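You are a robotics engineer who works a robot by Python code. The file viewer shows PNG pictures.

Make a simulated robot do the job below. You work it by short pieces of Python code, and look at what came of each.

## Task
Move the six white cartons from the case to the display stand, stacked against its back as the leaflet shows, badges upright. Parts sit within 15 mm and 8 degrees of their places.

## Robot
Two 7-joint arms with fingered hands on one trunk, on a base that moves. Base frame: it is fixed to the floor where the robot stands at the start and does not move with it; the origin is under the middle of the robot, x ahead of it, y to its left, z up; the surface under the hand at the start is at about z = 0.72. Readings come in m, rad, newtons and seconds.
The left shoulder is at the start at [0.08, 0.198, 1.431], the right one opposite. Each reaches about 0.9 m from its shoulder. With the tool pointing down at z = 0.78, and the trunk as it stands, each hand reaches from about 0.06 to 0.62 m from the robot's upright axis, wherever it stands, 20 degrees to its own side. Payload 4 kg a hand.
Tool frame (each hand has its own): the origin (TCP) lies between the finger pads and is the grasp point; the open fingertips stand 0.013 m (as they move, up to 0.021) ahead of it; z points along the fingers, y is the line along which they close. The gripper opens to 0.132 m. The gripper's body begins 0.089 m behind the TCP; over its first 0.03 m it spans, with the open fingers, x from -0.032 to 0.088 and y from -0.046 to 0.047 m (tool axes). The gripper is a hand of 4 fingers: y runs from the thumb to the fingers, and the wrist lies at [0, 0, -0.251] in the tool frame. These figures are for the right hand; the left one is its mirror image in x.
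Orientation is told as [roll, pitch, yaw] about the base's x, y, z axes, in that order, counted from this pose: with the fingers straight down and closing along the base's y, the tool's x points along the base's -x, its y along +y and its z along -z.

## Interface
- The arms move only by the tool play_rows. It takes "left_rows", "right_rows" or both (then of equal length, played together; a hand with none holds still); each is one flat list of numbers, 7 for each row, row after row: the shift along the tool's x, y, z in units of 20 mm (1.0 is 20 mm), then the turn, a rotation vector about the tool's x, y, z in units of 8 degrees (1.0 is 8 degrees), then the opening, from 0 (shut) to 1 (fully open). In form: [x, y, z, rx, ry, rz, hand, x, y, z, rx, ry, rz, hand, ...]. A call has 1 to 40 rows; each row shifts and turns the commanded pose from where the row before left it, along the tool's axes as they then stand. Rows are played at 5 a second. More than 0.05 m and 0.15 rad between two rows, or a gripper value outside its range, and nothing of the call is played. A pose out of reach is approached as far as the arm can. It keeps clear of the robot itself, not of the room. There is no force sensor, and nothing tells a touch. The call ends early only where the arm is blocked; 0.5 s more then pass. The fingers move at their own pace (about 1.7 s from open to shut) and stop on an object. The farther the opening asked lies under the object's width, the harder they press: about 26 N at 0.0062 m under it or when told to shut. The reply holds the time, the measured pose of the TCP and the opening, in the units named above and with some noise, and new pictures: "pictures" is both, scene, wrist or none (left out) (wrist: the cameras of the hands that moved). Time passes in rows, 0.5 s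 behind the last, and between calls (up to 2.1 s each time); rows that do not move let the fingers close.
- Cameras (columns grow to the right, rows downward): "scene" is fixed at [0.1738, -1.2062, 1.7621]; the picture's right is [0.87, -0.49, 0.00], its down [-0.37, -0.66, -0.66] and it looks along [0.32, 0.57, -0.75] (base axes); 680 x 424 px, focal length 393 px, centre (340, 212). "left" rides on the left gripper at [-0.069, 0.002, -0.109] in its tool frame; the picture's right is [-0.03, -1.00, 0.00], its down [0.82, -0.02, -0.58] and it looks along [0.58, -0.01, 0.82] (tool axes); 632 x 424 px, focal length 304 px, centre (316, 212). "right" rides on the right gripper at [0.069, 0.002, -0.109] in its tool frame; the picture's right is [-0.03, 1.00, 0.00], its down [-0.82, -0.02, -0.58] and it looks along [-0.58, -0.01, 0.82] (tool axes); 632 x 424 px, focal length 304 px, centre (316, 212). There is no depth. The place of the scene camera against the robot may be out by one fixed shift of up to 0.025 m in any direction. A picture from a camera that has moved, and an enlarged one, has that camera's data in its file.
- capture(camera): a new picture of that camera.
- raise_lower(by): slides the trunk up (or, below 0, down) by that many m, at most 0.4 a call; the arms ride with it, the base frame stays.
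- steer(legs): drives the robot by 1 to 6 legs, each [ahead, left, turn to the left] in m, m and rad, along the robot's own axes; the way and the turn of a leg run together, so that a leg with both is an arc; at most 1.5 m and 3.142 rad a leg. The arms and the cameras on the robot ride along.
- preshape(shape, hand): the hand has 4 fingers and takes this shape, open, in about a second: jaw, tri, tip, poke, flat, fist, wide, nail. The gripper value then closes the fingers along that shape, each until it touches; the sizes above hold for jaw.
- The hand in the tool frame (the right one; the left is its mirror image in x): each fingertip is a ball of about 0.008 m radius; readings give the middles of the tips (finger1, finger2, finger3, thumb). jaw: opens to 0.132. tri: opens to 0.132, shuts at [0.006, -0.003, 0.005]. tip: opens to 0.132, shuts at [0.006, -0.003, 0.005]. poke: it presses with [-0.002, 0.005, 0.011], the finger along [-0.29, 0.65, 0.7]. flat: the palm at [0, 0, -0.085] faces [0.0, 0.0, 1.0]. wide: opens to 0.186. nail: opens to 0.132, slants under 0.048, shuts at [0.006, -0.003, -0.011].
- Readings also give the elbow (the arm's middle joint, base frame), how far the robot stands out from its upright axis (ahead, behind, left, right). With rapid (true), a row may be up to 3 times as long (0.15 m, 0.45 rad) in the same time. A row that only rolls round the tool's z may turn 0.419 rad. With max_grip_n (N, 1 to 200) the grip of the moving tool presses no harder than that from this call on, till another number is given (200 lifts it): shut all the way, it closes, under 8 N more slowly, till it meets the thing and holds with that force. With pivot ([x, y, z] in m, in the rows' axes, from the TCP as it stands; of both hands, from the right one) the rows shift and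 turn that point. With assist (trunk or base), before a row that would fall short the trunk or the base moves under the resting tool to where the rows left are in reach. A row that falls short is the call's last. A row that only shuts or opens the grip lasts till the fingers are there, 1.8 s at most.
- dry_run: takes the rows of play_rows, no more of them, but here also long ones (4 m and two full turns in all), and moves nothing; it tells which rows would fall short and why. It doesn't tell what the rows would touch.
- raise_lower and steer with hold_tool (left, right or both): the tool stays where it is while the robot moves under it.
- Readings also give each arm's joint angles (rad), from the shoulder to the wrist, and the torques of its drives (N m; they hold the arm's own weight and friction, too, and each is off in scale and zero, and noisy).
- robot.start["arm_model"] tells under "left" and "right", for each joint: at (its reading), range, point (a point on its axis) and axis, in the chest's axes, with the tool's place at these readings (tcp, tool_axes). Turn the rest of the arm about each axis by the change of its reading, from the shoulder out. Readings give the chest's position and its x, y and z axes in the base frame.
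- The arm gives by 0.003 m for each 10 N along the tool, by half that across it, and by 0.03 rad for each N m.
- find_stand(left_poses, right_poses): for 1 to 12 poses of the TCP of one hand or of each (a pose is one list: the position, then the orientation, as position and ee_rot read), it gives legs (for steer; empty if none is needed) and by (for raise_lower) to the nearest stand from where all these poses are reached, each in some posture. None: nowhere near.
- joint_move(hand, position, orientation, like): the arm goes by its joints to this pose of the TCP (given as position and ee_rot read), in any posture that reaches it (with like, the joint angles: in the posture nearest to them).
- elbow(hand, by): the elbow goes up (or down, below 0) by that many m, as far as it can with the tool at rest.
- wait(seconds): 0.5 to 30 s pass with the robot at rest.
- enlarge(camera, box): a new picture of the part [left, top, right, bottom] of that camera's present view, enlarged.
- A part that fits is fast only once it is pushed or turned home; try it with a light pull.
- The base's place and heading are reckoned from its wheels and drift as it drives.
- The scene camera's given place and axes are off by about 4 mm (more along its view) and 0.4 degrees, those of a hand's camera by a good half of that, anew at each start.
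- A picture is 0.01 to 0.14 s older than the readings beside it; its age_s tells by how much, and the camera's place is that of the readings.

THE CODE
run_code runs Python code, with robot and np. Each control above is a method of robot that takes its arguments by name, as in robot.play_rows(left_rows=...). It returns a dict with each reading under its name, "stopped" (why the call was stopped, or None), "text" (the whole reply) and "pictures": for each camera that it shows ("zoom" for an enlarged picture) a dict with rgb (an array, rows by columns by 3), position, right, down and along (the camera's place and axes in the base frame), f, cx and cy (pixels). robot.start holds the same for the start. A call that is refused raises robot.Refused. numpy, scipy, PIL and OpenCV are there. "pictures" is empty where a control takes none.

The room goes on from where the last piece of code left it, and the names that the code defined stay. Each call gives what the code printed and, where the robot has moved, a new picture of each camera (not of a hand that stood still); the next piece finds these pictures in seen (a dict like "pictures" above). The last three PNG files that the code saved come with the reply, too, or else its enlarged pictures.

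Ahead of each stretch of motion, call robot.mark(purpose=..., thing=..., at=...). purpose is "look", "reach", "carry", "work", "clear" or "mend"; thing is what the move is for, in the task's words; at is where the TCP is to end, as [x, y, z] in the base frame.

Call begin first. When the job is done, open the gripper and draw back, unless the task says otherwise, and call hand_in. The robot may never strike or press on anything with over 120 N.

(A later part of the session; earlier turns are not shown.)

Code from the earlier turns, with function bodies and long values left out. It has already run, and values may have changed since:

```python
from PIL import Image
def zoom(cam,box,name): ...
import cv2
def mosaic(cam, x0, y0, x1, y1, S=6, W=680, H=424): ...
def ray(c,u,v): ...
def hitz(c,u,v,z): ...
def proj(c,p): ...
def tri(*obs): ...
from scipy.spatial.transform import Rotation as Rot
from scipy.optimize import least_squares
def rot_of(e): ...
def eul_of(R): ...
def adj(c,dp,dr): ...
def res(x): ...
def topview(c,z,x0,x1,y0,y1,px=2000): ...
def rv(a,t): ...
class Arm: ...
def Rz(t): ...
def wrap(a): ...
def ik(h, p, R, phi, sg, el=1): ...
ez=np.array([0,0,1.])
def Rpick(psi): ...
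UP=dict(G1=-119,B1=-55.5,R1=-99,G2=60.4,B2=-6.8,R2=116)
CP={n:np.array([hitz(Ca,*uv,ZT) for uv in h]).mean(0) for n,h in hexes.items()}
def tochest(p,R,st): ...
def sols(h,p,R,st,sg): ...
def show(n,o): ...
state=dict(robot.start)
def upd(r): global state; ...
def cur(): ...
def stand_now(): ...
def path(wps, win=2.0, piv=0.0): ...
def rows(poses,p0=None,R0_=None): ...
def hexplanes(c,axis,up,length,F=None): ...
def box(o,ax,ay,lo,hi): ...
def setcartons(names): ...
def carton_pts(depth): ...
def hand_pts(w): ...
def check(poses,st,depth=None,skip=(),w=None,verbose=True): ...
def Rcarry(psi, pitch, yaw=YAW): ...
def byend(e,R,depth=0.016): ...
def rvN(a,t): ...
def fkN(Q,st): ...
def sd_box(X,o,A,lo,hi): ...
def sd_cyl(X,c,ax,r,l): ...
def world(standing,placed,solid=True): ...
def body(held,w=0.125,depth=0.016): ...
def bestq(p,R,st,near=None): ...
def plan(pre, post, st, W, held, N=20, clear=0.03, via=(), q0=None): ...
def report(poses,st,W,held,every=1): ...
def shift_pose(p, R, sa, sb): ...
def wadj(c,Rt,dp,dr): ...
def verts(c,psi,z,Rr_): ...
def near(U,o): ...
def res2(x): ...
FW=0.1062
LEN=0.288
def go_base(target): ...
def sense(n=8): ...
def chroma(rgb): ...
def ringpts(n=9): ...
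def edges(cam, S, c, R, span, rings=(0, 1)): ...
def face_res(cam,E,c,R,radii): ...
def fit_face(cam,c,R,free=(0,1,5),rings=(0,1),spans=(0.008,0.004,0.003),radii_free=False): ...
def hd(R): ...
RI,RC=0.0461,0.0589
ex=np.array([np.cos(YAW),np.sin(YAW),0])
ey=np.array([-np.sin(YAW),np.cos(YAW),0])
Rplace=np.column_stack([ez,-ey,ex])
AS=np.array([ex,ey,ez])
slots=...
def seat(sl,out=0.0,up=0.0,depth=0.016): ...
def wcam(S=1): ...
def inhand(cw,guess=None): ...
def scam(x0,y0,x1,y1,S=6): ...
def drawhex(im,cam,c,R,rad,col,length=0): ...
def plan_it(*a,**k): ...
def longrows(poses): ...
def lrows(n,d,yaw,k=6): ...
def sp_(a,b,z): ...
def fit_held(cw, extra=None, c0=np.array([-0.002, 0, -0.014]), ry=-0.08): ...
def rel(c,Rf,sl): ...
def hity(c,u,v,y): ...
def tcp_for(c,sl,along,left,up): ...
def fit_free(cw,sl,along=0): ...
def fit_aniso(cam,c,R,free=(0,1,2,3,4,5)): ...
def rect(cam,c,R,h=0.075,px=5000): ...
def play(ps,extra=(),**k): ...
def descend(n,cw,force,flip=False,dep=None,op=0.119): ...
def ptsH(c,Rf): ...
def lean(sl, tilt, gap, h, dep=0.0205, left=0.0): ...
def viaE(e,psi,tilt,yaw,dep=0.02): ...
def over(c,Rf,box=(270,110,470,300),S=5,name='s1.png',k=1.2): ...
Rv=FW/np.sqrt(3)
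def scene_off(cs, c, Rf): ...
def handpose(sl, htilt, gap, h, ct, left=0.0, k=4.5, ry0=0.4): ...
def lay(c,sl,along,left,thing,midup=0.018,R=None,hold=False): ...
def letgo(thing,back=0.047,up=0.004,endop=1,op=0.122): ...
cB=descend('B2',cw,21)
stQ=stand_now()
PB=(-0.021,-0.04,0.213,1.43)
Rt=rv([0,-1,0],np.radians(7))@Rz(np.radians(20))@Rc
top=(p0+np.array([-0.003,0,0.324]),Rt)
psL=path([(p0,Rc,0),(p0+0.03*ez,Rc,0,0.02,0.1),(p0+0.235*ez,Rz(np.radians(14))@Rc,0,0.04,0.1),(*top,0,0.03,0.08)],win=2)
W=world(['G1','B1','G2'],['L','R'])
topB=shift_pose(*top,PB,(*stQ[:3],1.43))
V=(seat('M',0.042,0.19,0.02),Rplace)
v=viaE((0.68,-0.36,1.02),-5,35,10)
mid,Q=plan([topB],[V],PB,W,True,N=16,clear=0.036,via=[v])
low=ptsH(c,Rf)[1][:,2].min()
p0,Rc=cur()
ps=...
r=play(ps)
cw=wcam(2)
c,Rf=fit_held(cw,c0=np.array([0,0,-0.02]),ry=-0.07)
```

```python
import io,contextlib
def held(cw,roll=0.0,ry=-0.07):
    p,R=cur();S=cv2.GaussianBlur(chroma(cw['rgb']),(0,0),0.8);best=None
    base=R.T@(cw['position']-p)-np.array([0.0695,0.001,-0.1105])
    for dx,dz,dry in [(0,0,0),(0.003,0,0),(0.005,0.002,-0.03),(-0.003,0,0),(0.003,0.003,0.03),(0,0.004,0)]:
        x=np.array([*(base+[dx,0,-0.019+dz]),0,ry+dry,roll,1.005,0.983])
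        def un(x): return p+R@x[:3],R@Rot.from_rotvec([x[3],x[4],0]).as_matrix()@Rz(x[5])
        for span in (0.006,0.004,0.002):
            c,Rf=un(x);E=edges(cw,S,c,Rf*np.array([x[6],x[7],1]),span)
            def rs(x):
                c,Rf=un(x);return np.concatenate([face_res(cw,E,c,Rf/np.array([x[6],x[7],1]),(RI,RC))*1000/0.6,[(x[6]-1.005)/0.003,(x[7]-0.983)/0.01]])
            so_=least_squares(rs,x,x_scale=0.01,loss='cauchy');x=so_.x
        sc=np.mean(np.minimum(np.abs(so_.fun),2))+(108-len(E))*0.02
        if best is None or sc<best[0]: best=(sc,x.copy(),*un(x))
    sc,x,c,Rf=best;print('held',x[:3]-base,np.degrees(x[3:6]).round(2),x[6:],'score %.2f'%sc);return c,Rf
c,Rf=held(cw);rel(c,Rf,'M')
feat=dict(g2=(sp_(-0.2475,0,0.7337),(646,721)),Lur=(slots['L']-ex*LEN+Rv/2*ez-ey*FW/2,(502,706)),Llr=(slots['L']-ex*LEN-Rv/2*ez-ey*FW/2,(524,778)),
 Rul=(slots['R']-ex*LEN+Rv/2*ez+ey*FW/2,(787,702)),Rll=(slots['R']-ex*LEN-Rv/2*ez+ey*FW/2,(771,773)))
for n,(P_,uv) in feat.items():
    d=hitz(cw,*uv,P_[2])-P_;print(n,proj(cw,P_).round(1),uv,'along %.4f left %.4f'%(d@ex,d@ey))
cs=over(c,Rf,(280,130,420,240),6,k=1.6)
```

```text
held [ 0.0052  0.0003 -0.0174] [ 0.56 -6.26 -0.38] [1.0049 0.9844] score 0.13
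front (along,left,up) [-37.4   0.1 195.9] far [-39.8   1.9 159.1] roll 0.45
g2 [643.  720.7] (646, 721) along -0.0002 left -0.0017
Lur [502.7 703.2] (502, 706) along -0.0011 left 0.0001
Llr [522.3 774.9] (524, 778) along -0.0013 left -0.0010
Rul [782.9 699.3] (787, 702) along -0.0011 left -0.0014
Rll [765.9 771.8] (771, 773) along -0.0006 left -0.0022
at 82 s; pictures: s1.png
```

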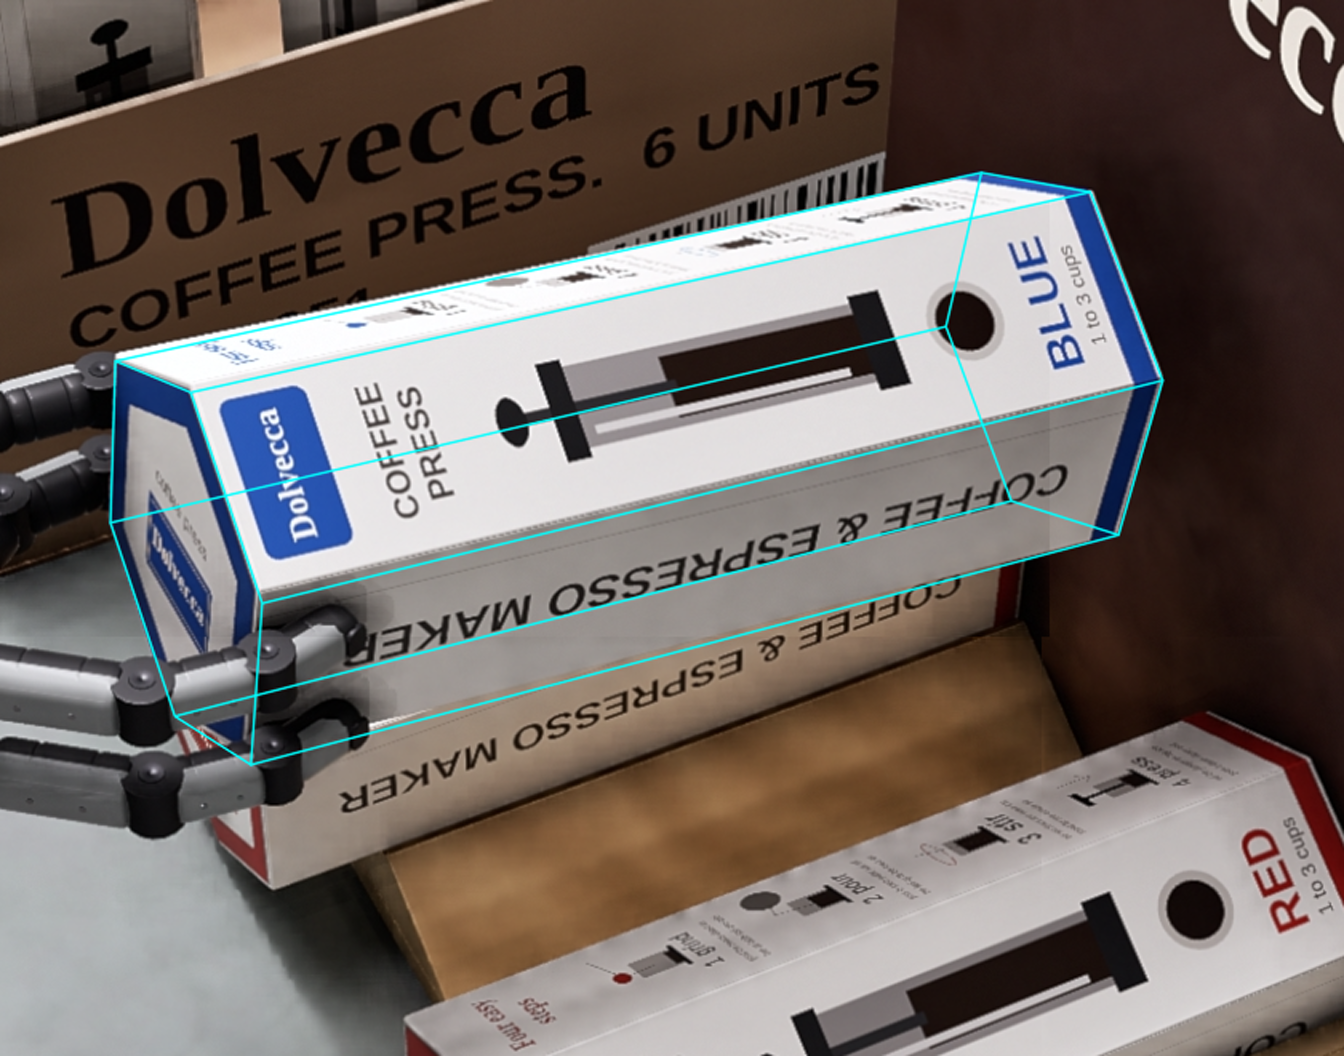

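```python
r=upd(robot.raise_lower(by=-0.083))
cw=wcam(2);c,Rf=held(cw,ry=-0.1);rel(c,Rf,'M')
p0,Rc=cur()
def square(c,Rf,Rc):
    # turn of the hand that takes out the carton's yaw and roll
    yaw=np.arctan2(Rf[:,2]@ey,Rf[:,2]@ex);roll=np.arcsin(-Rf[:,1]@ez)
    return rv(ex,-roll)@Rz(-yaw)@Rc,np.degrees([yaw,roll])
Rn,a=square(c,Rf,Rc);print(a, np.degrees(Rot.from_matrix(Rplace.T@Rn).as_rotvec()))
ct=Rc.T@(c-p0);Rr_=Rc.T@Rf
left=-0.0013
def tcpM(sl,along_tcp,left,up,R,ctx): 
    q=slots[sl]-ex*LEN+ex*along_tcp+ey*left+ez*up;off=R@ctx
    return q-ey*(off@ey)-ez*off[2]
u0=(c-slots['M'])[2]
ct_end=ct.copy();ct_end[0]=ct[0]-0.003
Rn2=Rn@rv([0,1,0],np.radians(0.6))
wps=[(p0,Rc,0),(tcpM('M',-0.023,left,u0-0.006,Rn,ct),Rn,0,0.006,0.01),(tcpM('M',-0.023,left,0.035,Rn2,ct),Rn2,0,0.016,0.05),(tcpM('M',-0.023,left,-0.001,Rn2,ct_end),Rn2,0,0.012,0.05)]
ps=path(wps,win=2)
for p,R,g in ps[:4]+ps[-1:]: rel(p+R@ct,R@Rr_,'M')
```

```text
t 83.2 stopped None | p [0.458, -0.5043, 0.9029] rot [-0.094, 1.57, 2.982] w 0.1001
   q [81.0, -25.0, 43.0, 52.0, 121.0, -78.0, 0.0] tau [0.43, 7.66, 11.29, 6.91, 2.52, 0.03, 0.04] base [-0.0179, -0.0423, 0.216] chest [-0.0174, -0.0428, 1.3426]
held [ 0.0052  0.0005 -0.0174] [ 0.46 -6.28 -0.35] [1.0049 0.9844] score 0.13
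front (along,left,up) [-38.4  -0.2 113.6] far [-40.2   1.1  81.9] roll 0.35
[ 0.2695 -0.3225] [-0.4575 -0.0467  0.327 ]
front (along,left,up) [-38.7  -0.5 112.3] far [-40.4   0.6  80.6] roll 0.28
front (along,left,up) [-39.2  -1.  106.7] far [-40.9  -0.4  75.1] roll 0.12
front (along,left,up) [-39.5  -1.3  95. ] far [-41.2  -1.1  63.8] roll 0.01
front (along,left,up) [-39.5  -1.3  80.1] far [-41.1  -1.1  49.5] roll 0.01
front (along,left,up) [-39.6  -1.3   2. ] far [-41.   -1.2 -26.7] roll 0.01
at 83 s; pictures: scene, right, left, 465_zoom.png, 466_zoom.png, 467_zoom.png
```

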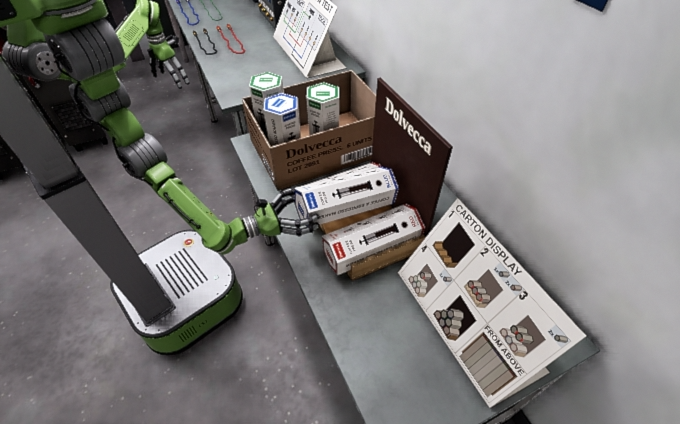

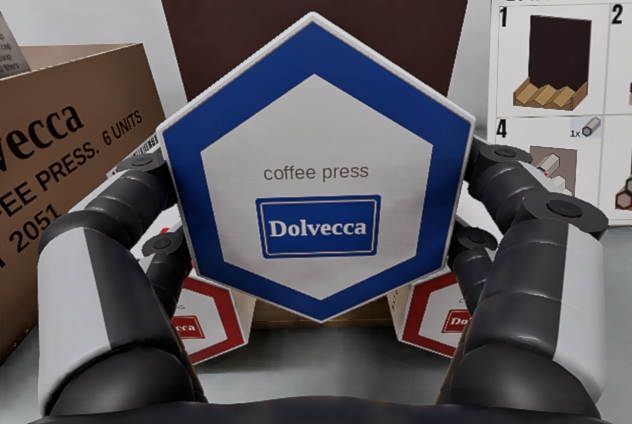

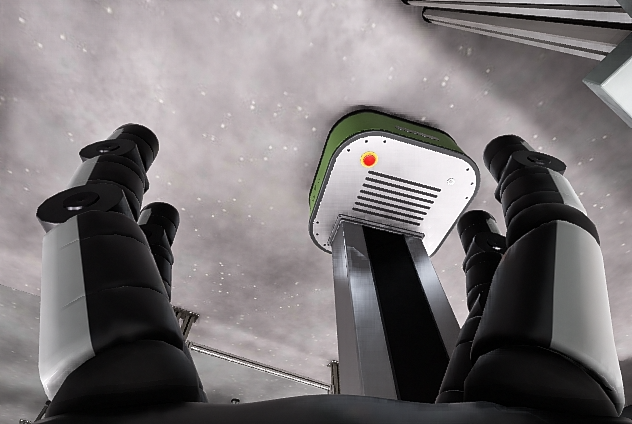

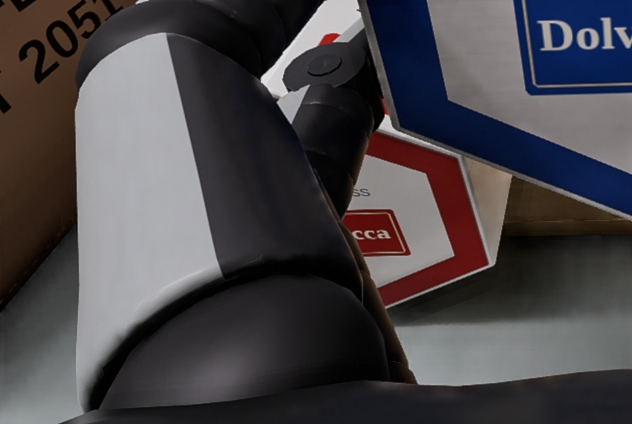

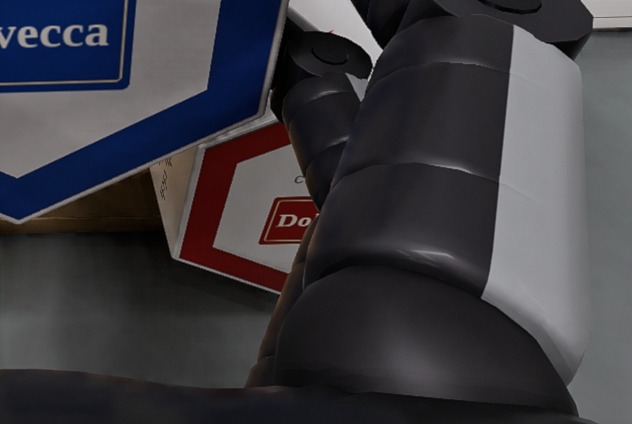

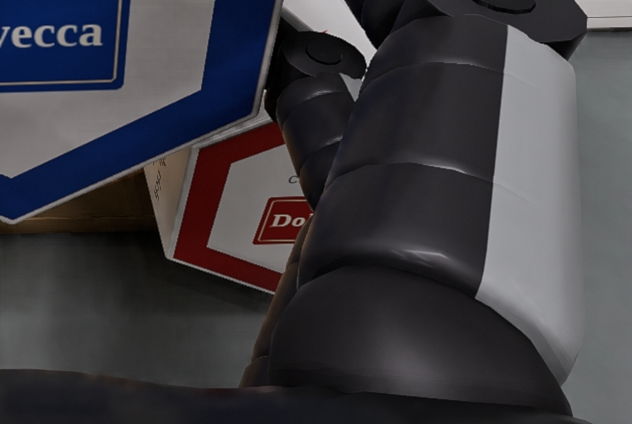

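```python
ps=path(wps[:2]+[(tcpM('M',-0.023,left,0.055,Rn2,ct),Rn2,0,0.016,0.05)],win=2)
r=play(ps)
cw=wcam(2);c,Rf=held(cw,ry=-0.1);rel(c,Rf,'M')
assert (c+LEN*Rf[:,2]-slots['M'])[2]<0.04
p0,Rc=cur()
r=play(path([(p0,Rc,0),wps[-1]],win=2))
cw=wcam(2);Image.fromarray(cw['rgb']).save('w1.png');c,Rf=held(cw,ry=-0.01);rel(c,Rf,'M')
cs=over(c,Rf,(280,160,430,290),6,k=1.5)
```

```text
t 85.5 stopped None | p [0.4578, -0.503, 0.8448] rot [-2.921, 1.567, 0.151] w 0.1
   q [81.0, -14.0, 32.0, 42.0, 127.0, -81.0, -10.0] tau [-0.12, 8.34, 10.74, 6.49, 2.2, -0.38, 0.03] base [-0.0179, -0.0423, 0.216] chest [-0.0173, -0.043, 1.3426]
held [ 0.0053  0.0001 -0.0174] [ 0.77 -6.53 -0.39] [1.0049 0.9846] score 0.13
front (along,left,up) [-39.4   1.2  54.6] far [-41.1   3.   22.9] roll 0.34
t 88.1 stopped None | p [0.4585, -0.5047, 0.7896] rot [-2.868, 1.534, 0.2] w 0.1
   q [81.0, 5.0, 13.0, 26.0, 136.0, -88.0, -23.0] tau [-1.25, 8.18, 7.41, 3.69, 0.41, -0.53, 0.02] base [-0.0179, -0.0423, 0.216] chest [-0.0173, -0.043, 1.3405]
held [ 0.0038  0.0003 -0.0178] [ 0.41 -1.73 -0.13] [1.005  0.9836] score 0.12
front (along,left,up) [-39.7  -1.6  -1.3] far [-39.7  -2.8   0.2] roll -0.44
at 88 s; pictures: scene, right, w1.png, s1.png
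```

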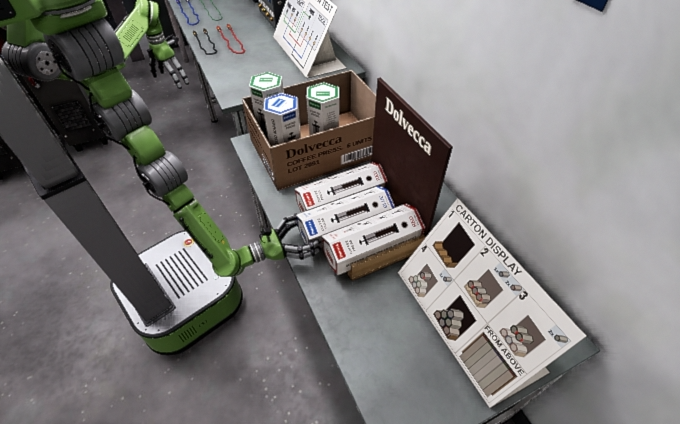

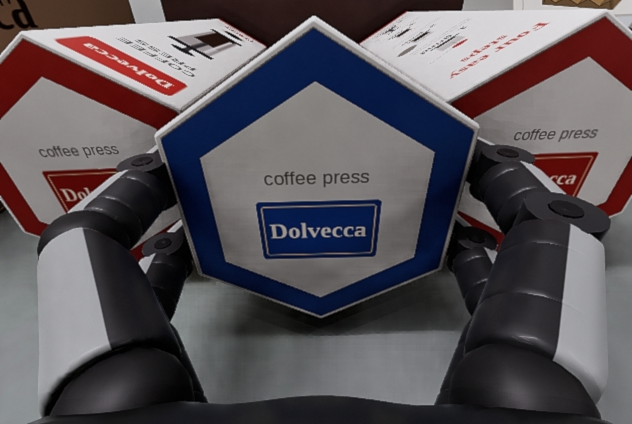

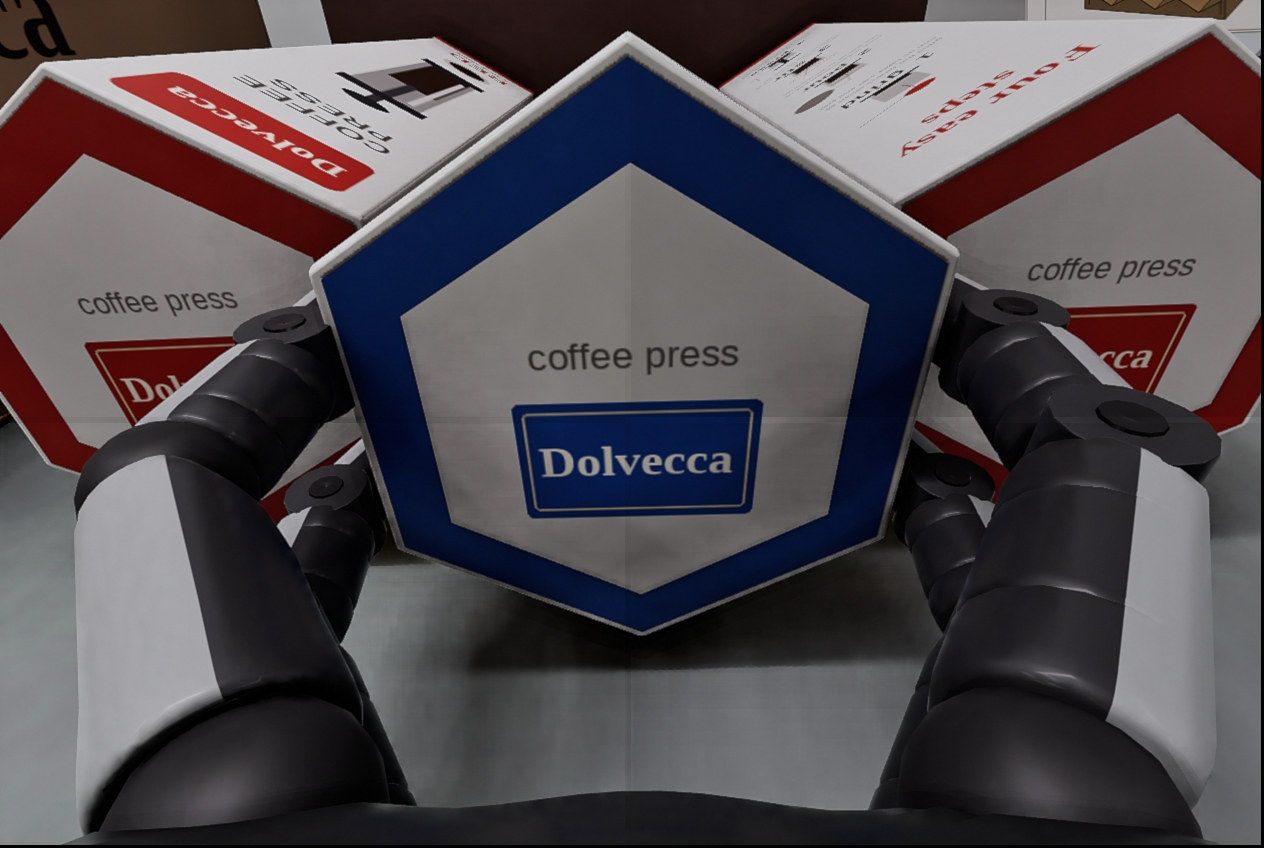

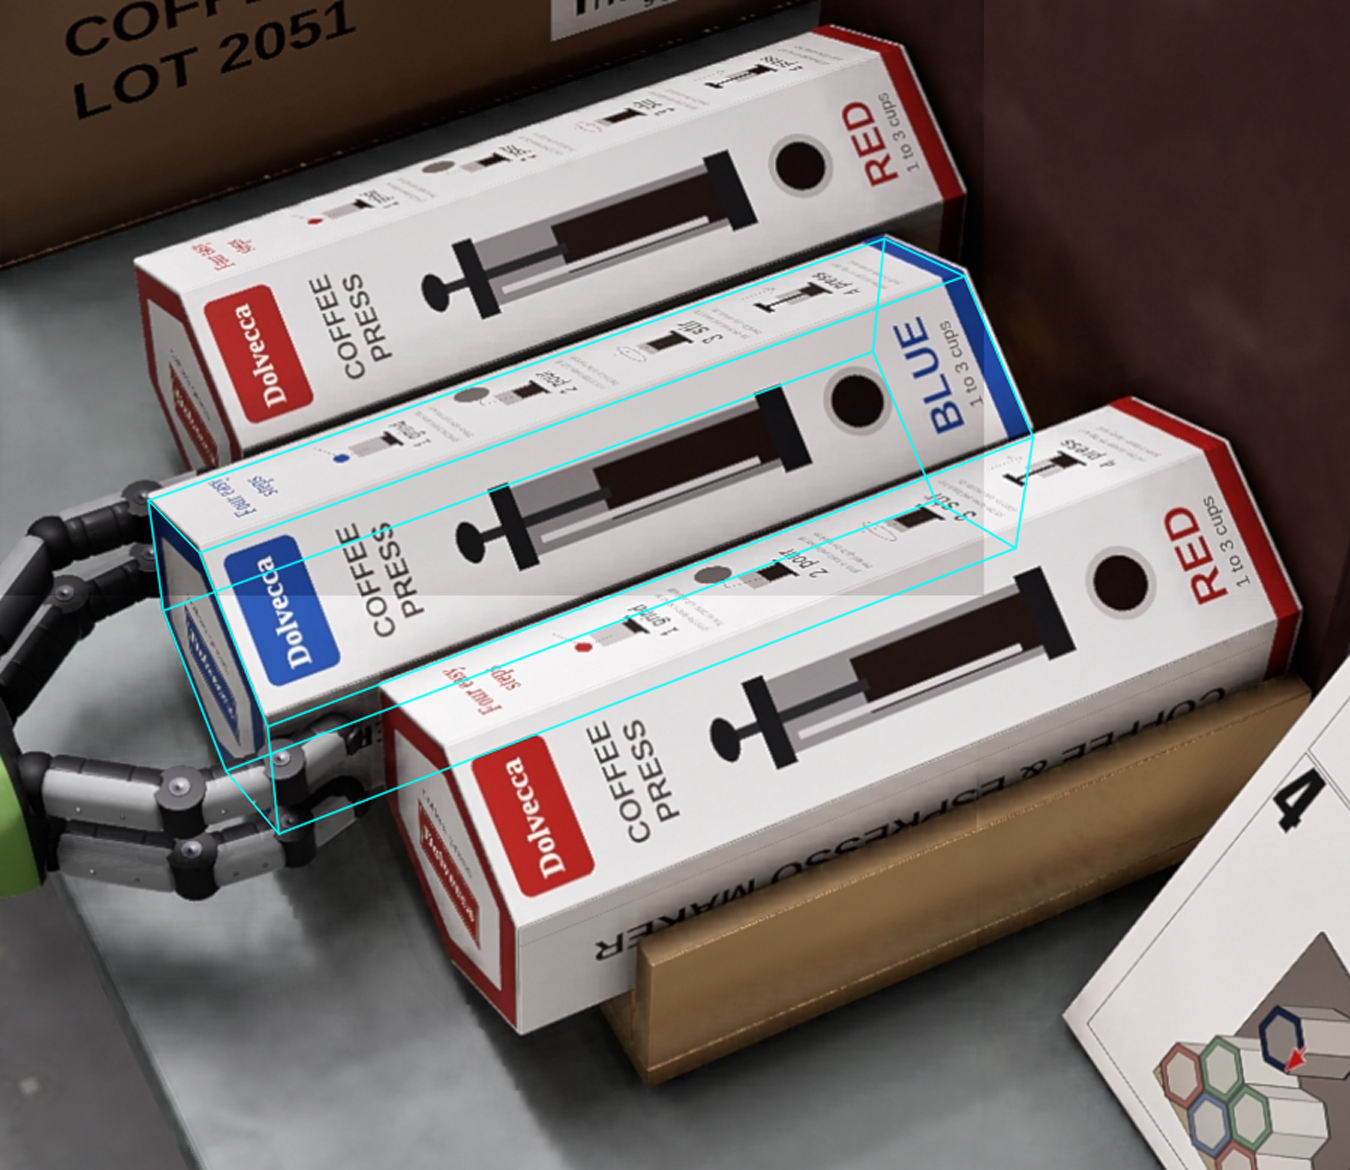

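```python
def release_and_push(sl,thing,roll=0.0,target=-0.0005):
    p0,Rc=cur();go=0.120/0.132;gp=0.074/0.132
    Rp=Rplace@Rz(roll);pb=p0-0.046*ex+0.003*ez
    robot.mark(purpose='work',thing=thing,at=[float(v) for v in slots[sl]-ex*(LEN+0.018)])
    ps=[(p0,Rc,go)]+path([(p0,Rc,go),(pb,Rp,go,0.025,0.1)],win=1.5)+[(pb,Rp,gp)]
    r=play(ps);tips=np.array(r['right_fingertips']);print(tips)
    cw=wcam(2);Image.fromarray(cw['rgb']).save('w1.png')
    c,Rf,k,e,_=fit_face(cw,slots[sl]-ex*(LEN+0.04),Rplace,free=(0,1,2,5));print(k,e);rel(c,Rf,sl)
    p1,R1=cur();front=max((R1@t)@ex for t in tips)+0.008
    gap=(c-p1)@ex-front;out=(slots[sl]-ex*LEN-c)@ex;print('gap',gap,'out',out)
    return gap,out,gp,c
gap,out,gp,c=release_and_push('M','blue carton')
cw=wcam(2)
for sl in 'LR':
    try: fit_free(cw,sl)
    except Exception as e: print(e)
```

```text
t 93.0 stopped None | p [0.4112, -0.5028, 0.7941] rot [-0.045, 1.551, 3.03] w 0.0747
   q [90.0, -6.0, 22.0, 34.0, 127.0, -92.0, -14.0] tau [0.72, 6.91, 7.62, 4.01, 0.67, -0.28, 0.05] base [-0.0179, -0.0423, 0.216] chest [-0.0173, -0.0425, 1.3405]
[[ 0.0186  0.0449  0.0045]
 [-0.0175  0.0447  0.0066]
 [-0.0187 -0.0447  0.0054]
 [ 0.0172 -0.0453  0.005 ]]
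104 0.07967871237028051
front (along,left,up) [-39.6  -0.9  -1.7] far [-39.6  -0.9  -1.7] roll -0.02
gap 0.01513006914807483 out 0.03955691742628549
L 65 0.235 front (along,left,up) [-0.8  0.6 -2.1] far [-0.8  0.6 -2.1] roll 0.64
R 74 0.118 front (along,left,up) [-1.3 -0.6 -1.8] far [-1.3 -0.6 -1.8] roll -0.07
at 93 s; pictures: scene, right, w1.png
```

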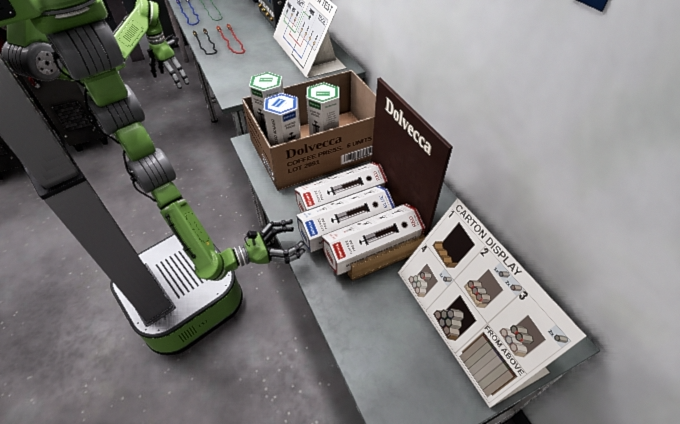

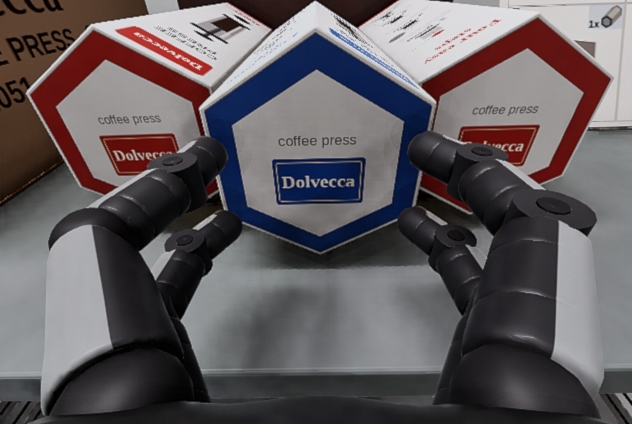

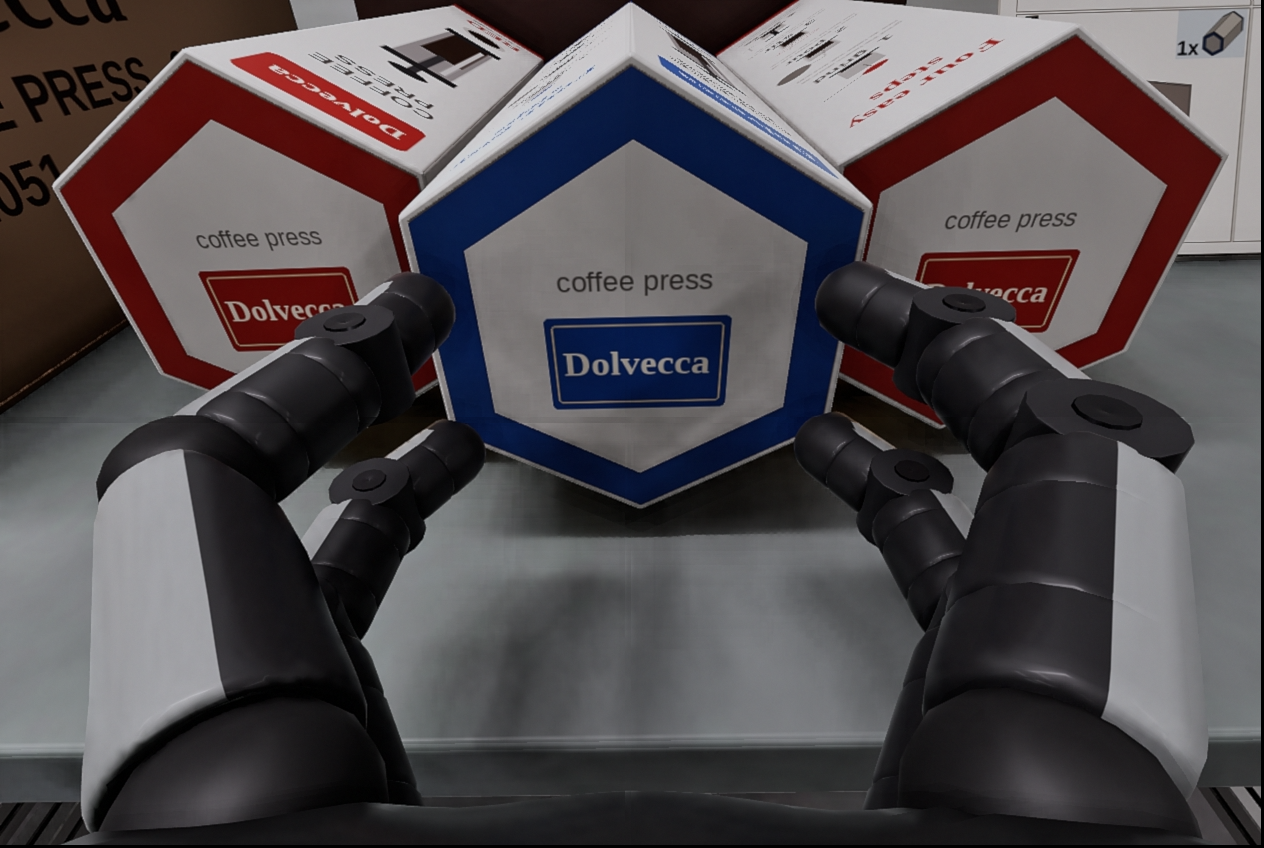

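```python
def push(sl,cw,c,gp,target):
    p1,R1=cur();front=np.mean([t[2] for t in state['right_fingertips']])+0.008
    gap=(c-cw['position'])@ex-(R1@(np.array([0,0,front])-np.array([0.0695,0.001,-0.1105])))@ex
    out=(slots[sl]-ex*LEN-c)@ex+target;print('gap',gap,'out',out)
    lat=((c-p1)@ey)*ey
    ps=path([(p1,R1,gp),(p1+(gap-0.002)*ex+lat,R1,gp,0.012,0.1),(p1+(gap+out-0.006)*ex+lat,R1,gp,0.012,0.1),(p1+(gap+out)*ex+lat,R1,gp,0.005,0.1)],win=1.5)
    play(ps)
    cw=wcam(2);Image.fromarray(cw['rgb']).save('w1.png');return cw
cw=push('M',cw,c,gp,-0.001)
for sl in 'LMR': fit_free(cw,sl)
cs=scam(280,160,430,290);Image.fromarray(cv2.resize(cs['rgb'],None,fx=1.5,fy=1.5,interpolation=cv2.INTER_CUBIC)).save('s1.png')
```

```text
gap 0.014888947315983406 out 0.03855691742628549
t 94.7 stopped None | p [0.4631, -0.5075, 0.7935] rot [-0.096, 1.553, 2.979] w 0.0749
   q [80.0, -0.0, 19.0, 31.0, 131.0, -83.0, -20.0] tau [-0.92, 7.88, 8.3, 4.42, 0.71, -0.29, -0.07] base [-0.0179, -0.0423, 0.216] chest [-0.0174, -0.0427, 1.3405]
L 46 0.193 front (along,left,up) [-1.4  0.2 -2.2] far [-1.4  0.2 -2.2] roll 1.08
M 91 0.069 front (along,left,up) [-1.7 -1.4 -1.6] far [-1.7 -1.4 -1.6] roll -0.02
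R 39 0.166 front (along,left,up) [-1.8 -1.4 -1.7] far [-1.8 -1.4 -1.7] roll -0.02
at 95 s; pictures: scene, right, w1.png, s1.png
```

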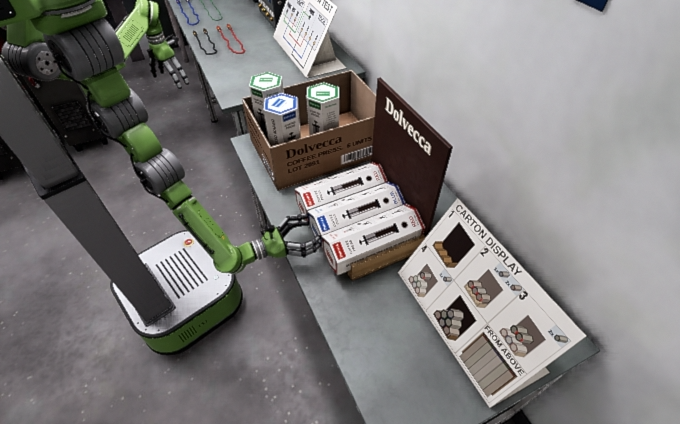

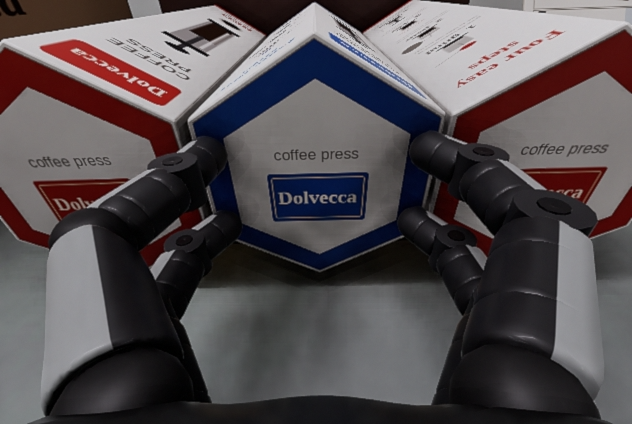

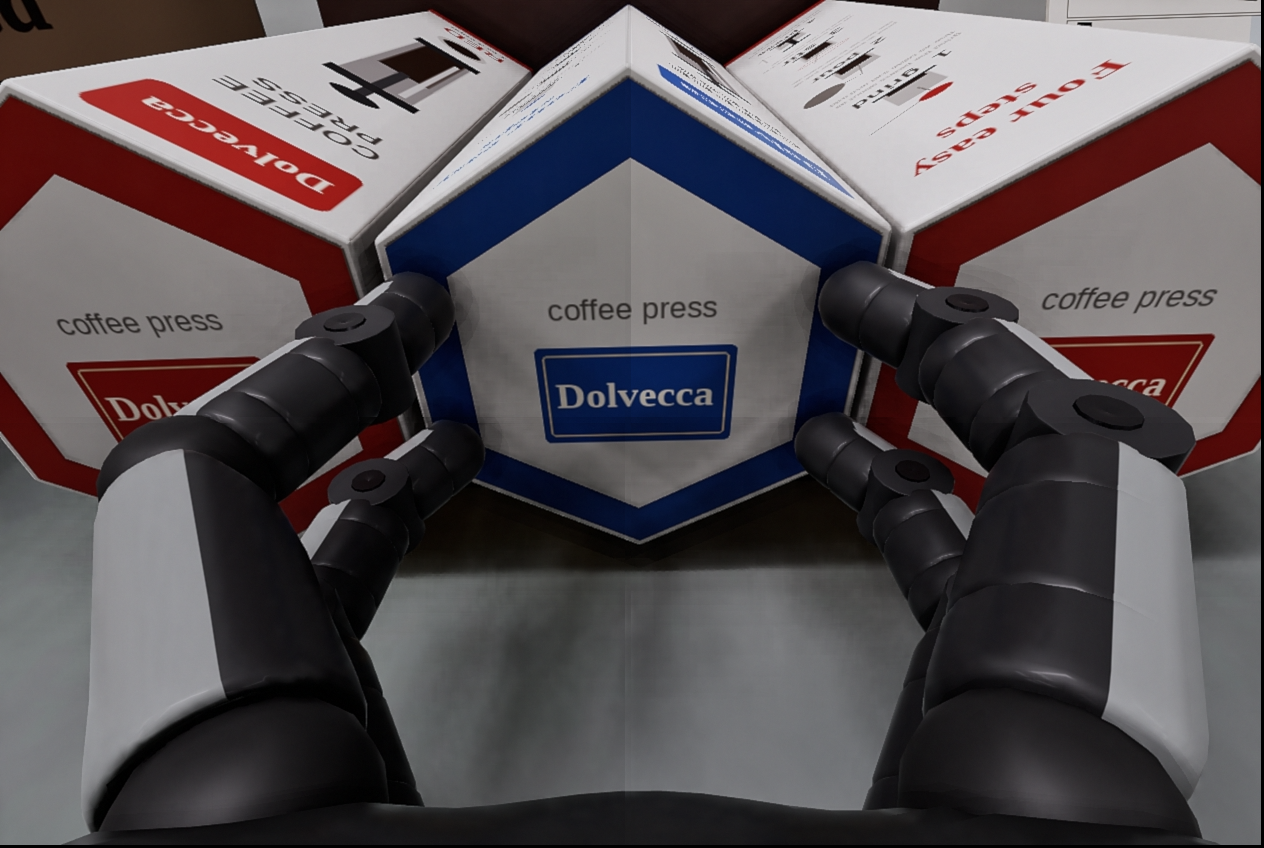

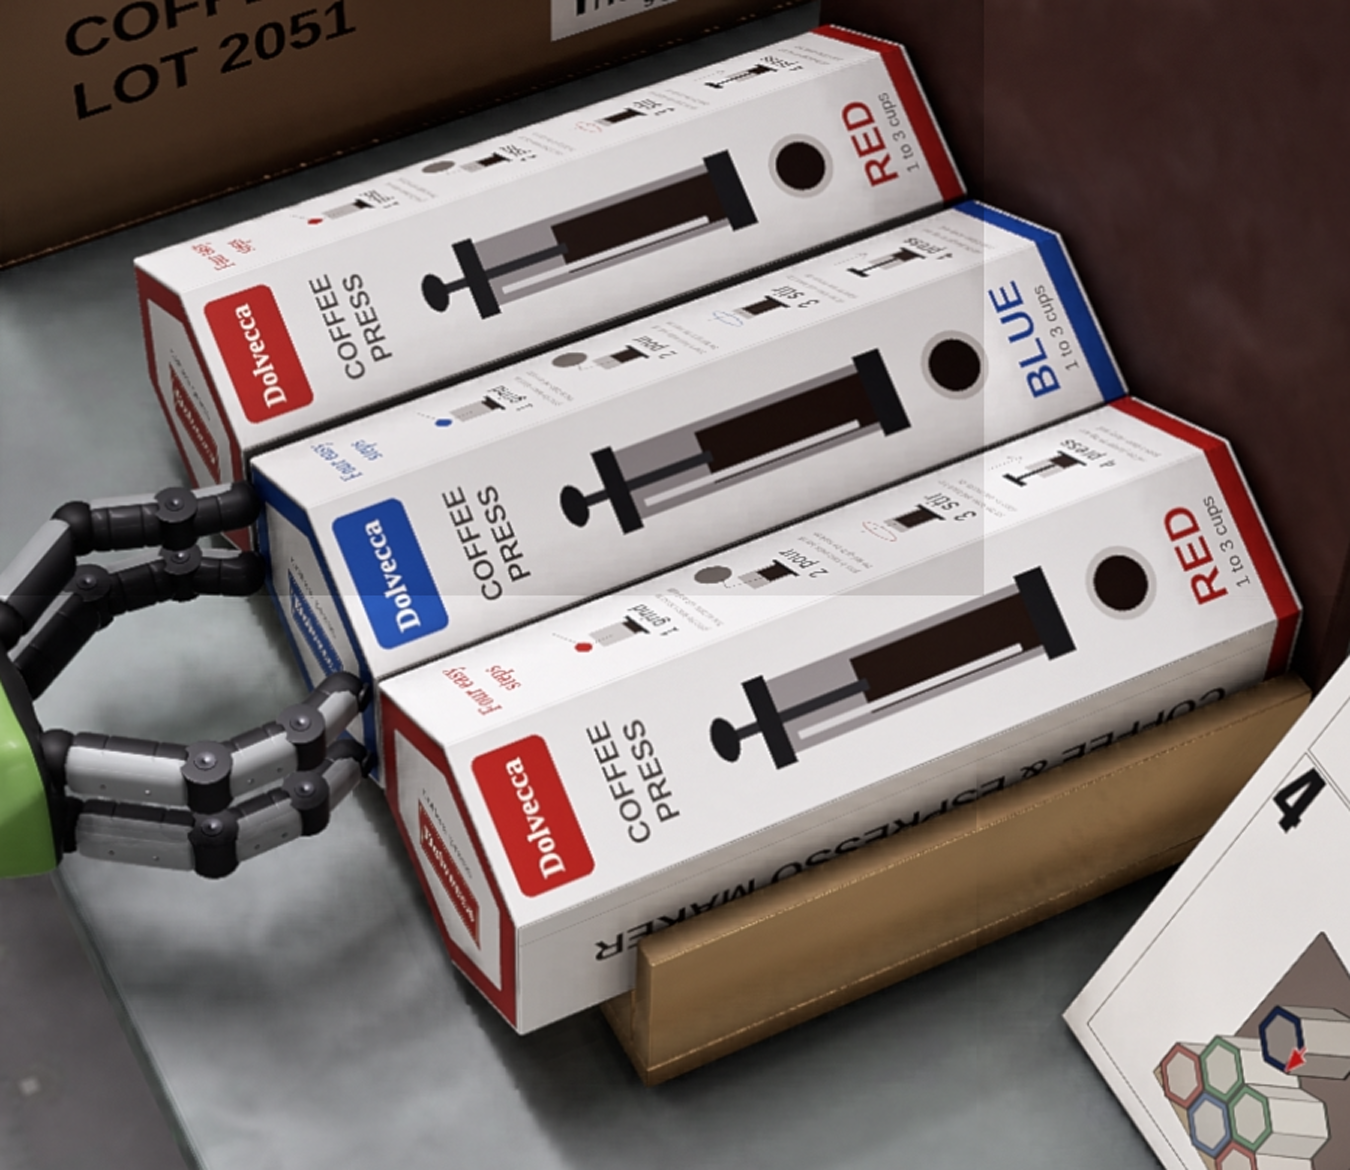

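```python
OFF=AS.T@np.array([-0.0017,-0.0012,-0.0015])
st=stand_now();W=world(['G1','B1','G2'],['L','M','R'])
XO=-0.003
def hover(n): 
    R=Rpick(np.radians(UP[n]));return (CP[n]+0.07*ez-XO*R[:,0],R)
p0,Rc=cur();pb=p0-0.028*ex+0.03*ez
mid,Q=plan([(p0-0.02*ex+0.004*ez,Rc),(pb,Rc)],[hover('G2')],st,W,False,N=14,clear=0.045)
ps=path([(p0,Rc,gp),(p0-0.02*ex+0.004*ez,Rc,gp,0.02,0.1),(pb,Rc,0.8,0.035,0.1)]+[(p,R,1,0.042,0.135) for p,R in mid+[hover('G2')]],win=2.2);report(ps,st,W,False)
print(robot.dry_run(right_rows=rows(ps))['text'])
```

```text
cost 4.944
0 [ 0.459 -0.507  0.794] end  tilt 89 clr 0.003 sL n=7 [81, -2, 28, 21, 132, -85, -22]
1 [ 0.448 -0.507  0.803] end  tilt 89 clr 0.014 sL n=8 [83, -6, 28, 28, 129, -85, -17]
2 [ 0.433 -0.503  0.826] end  tilt 88 clr 0.029 sR n=9 [86, -16, 41, 29, 126, -87, -13]
3 [ 0.425 -0.496  0.856] end  tilt 86 clr 0.036 sR n=12 [87, -25, 48, 38, 120, -88, -7]
4 [ 0.427 -0.485  0.881] end  tilt 82 clr 0.042 sM n=14 [87, -31, 57, 42, 114, -90, -4]
5 [ 0.438 -0.473  0.901] end  tilt 78 clr 0.044 sM n=14 [85, -34, 62, 45, 109, -92, 0]
6 [ 0.453 -0.46   0.918] end  tilt 74 clr 0.046 sL n=15 [81, -34, 66, 49, 103, -94, 5]
7 [ 0.472 -0.447  0.935] end  tilt 69 clr 0.047 sL n=14 [76, -31, 62, 57, 99, -97, 13]
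8 [ 0.493 -0.432  0.951] end  tilt 64 clr 0.053 sL n=13 [71, -29, 64, 59, 94, -101, 19]
9 [ 0.515 -0.415  0.968] end  tilt 59 clr 0.065 sL n=13 [65, -25, 64, 61, 90, -105, 26]
10 [ 0.54  -0.397  0.984] end  tilt 53 clr 0.084 sL n=13 [59, -19, 63, 63, 87, -110, 33]
11 [ 0.566 -0.376  1.001] end  tilt 47 clr 0.099 case n=14 [52, -12, 60, 64, 84, -117, 42]
12 [ 0.592 -0.352  1.019] end  tilt 41 clr 0.078 B1 n=14 [46, -5, 60, 61, 82, -123, 49]
13 [ 0.618 -0.326  1.036] end  tilt 34 clr 0.058 B1 n=14 [39, 3, 61, 54, 78, -128, 56]
14 [ 0.643 -0.297  1.051] end  tilt 27 clr 0.044 B1 n=14 [32, 11, 63, 44, 73, -131, 61]
15 [ 0.664 -0.265  1.064] end  tilt 20 clr 0.041 B1 n=12 [25, 21, 59, 39, 70, -136, 69]
16 [ 0.68  -0.229  1.073] end  tilt 13 clr 0.042 B1 n=10 [18, 31, 54, 31, 65, -139, 76]
17 [ 0.692 -0.191  1.08 ] end  tilt 6 clr 0.047 B1 n=8 [12, 41, 44, 28, 61, -142, 85]
18 [ 0.698 -0.165  1.083] end  tilt 1 clr 0.052 G2 n=8 [8, 50, 35, 27, 58, -144, 91]
19 [ 0.699 -0.156  1.084] end  tilt 0 clr 0.054 G2 n=9 [6, 52, 35, 23, 56, -142, 91]
every row is in reach
right fingertips at the last pose, as now bent (base frame): [[0.748, -0.159, 1.079], [0.73, -0.19, 1.079], [0.652, -0.147, 1.079], [0.669, -0.115, 1.079]]
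at 95 s; pictures: scene
```

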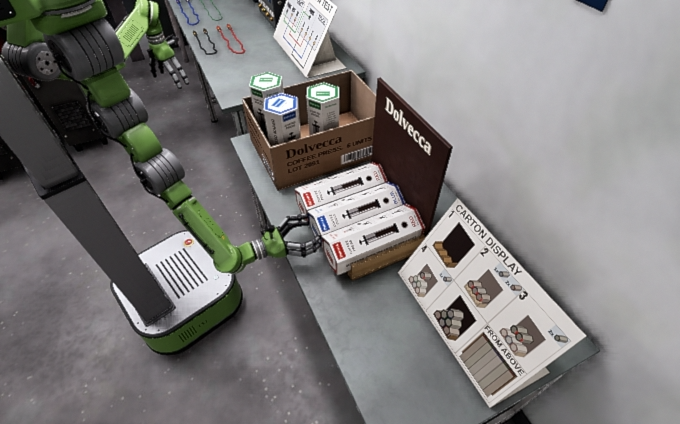

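```python
robot.mark(purpose='reach',thing='green carton',at=[float(v) for v in hover('G2')[0]])
r=play(ps)
cw=wcam(2);Image.fromarray(cw['rgb']).save('w1.png')
def descend(n,cw,force=21,dep=0.022,op=0.119):
    c,Rg,k,e,_=fit_face(cw,CP[n],Rpick(np.radians(UP[n])));print(n,c-CP[n],round(hd(Rg)-UP[n],2),k,round(e,3));assert k>90 and e<0.25
    g=c-dep*ez-XO*Rg[:,0]
    p0,Rc=cur();go=op/0.132
    ps=path([(p0,Rc,state['right_gripper_width']/0.132),(g+0.05*ez,Rg,go,0.025,0.1),(g,Rg,go,0.018,0.1)],win=2)
    robot.mark(purpose='reach',thing={'R':'red','G':'green','B':'blue'}[n[0]]+' carton',at=[float(v) for v in g])
    r=play(ps,[0,0,0,0,0,0,0]*4,max_grip_n=force);print(r['right_fingertips'])
    cw=wcam(2);Image.fromarray(cw['rgb'][::2,::2]).save('w2.png');print('gripped',fit_aniso(cw,c,Rg,(0,1,2,5)));return held(cw,ry=0)
c,Rf=descend('G2',cw)
```

```text
t 99.1 stopped None | p [0.7006, -0.153, 1.0837] rot [-0.007, -0.006, -2.073] w 0.1309
   q [6.0, 53.0, 41.0, 12.0, 51.0, -136.0, 86.0] tau [0.37, 19.01, 12.6, 5.71, 0.01, 0.14, -0.07] base [-0.018, -0.0422, 0.216] chest [-0.0157, -0.042, 1.3383]
G2 [-0.0016 -0.0037  0.    ] -0.21 108 0.18
t 102.9 stopped None | p [0.6976, -0.1586, 0.9931] rot [0.005, -0.002, -2.088] w 0.1
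   q [7.0, 44.0, 36.0, 21.0, 44.0, -126.0, 80.0] tau [0.21, 17.97, 12.77, 5.5, -0.05, -0.2, 0.05] base [-0.0179, -0.0423, 0.216] chest [-0.0167, -0.0415, 1.3382]
[[0.0176, 0.0573, 0.0063], [-0.0181, 0.0567, 0.0048], [-0.0188, -0.0566, 0.0051], [0.0171, -0.0583, 0.0061]]
gripped (array([-0.0002, -0.0016, -0.0005, -0.0037, -0.0141]), np.float64(0.09652580254639054), 108)
held [-0.0018  0.0007 -0.0226] [ 0.23  0.72 -0.32] [1.0051 0.9824] score 0.11
at 103 s; pictures: scene, right, w1.png, w2.png
```

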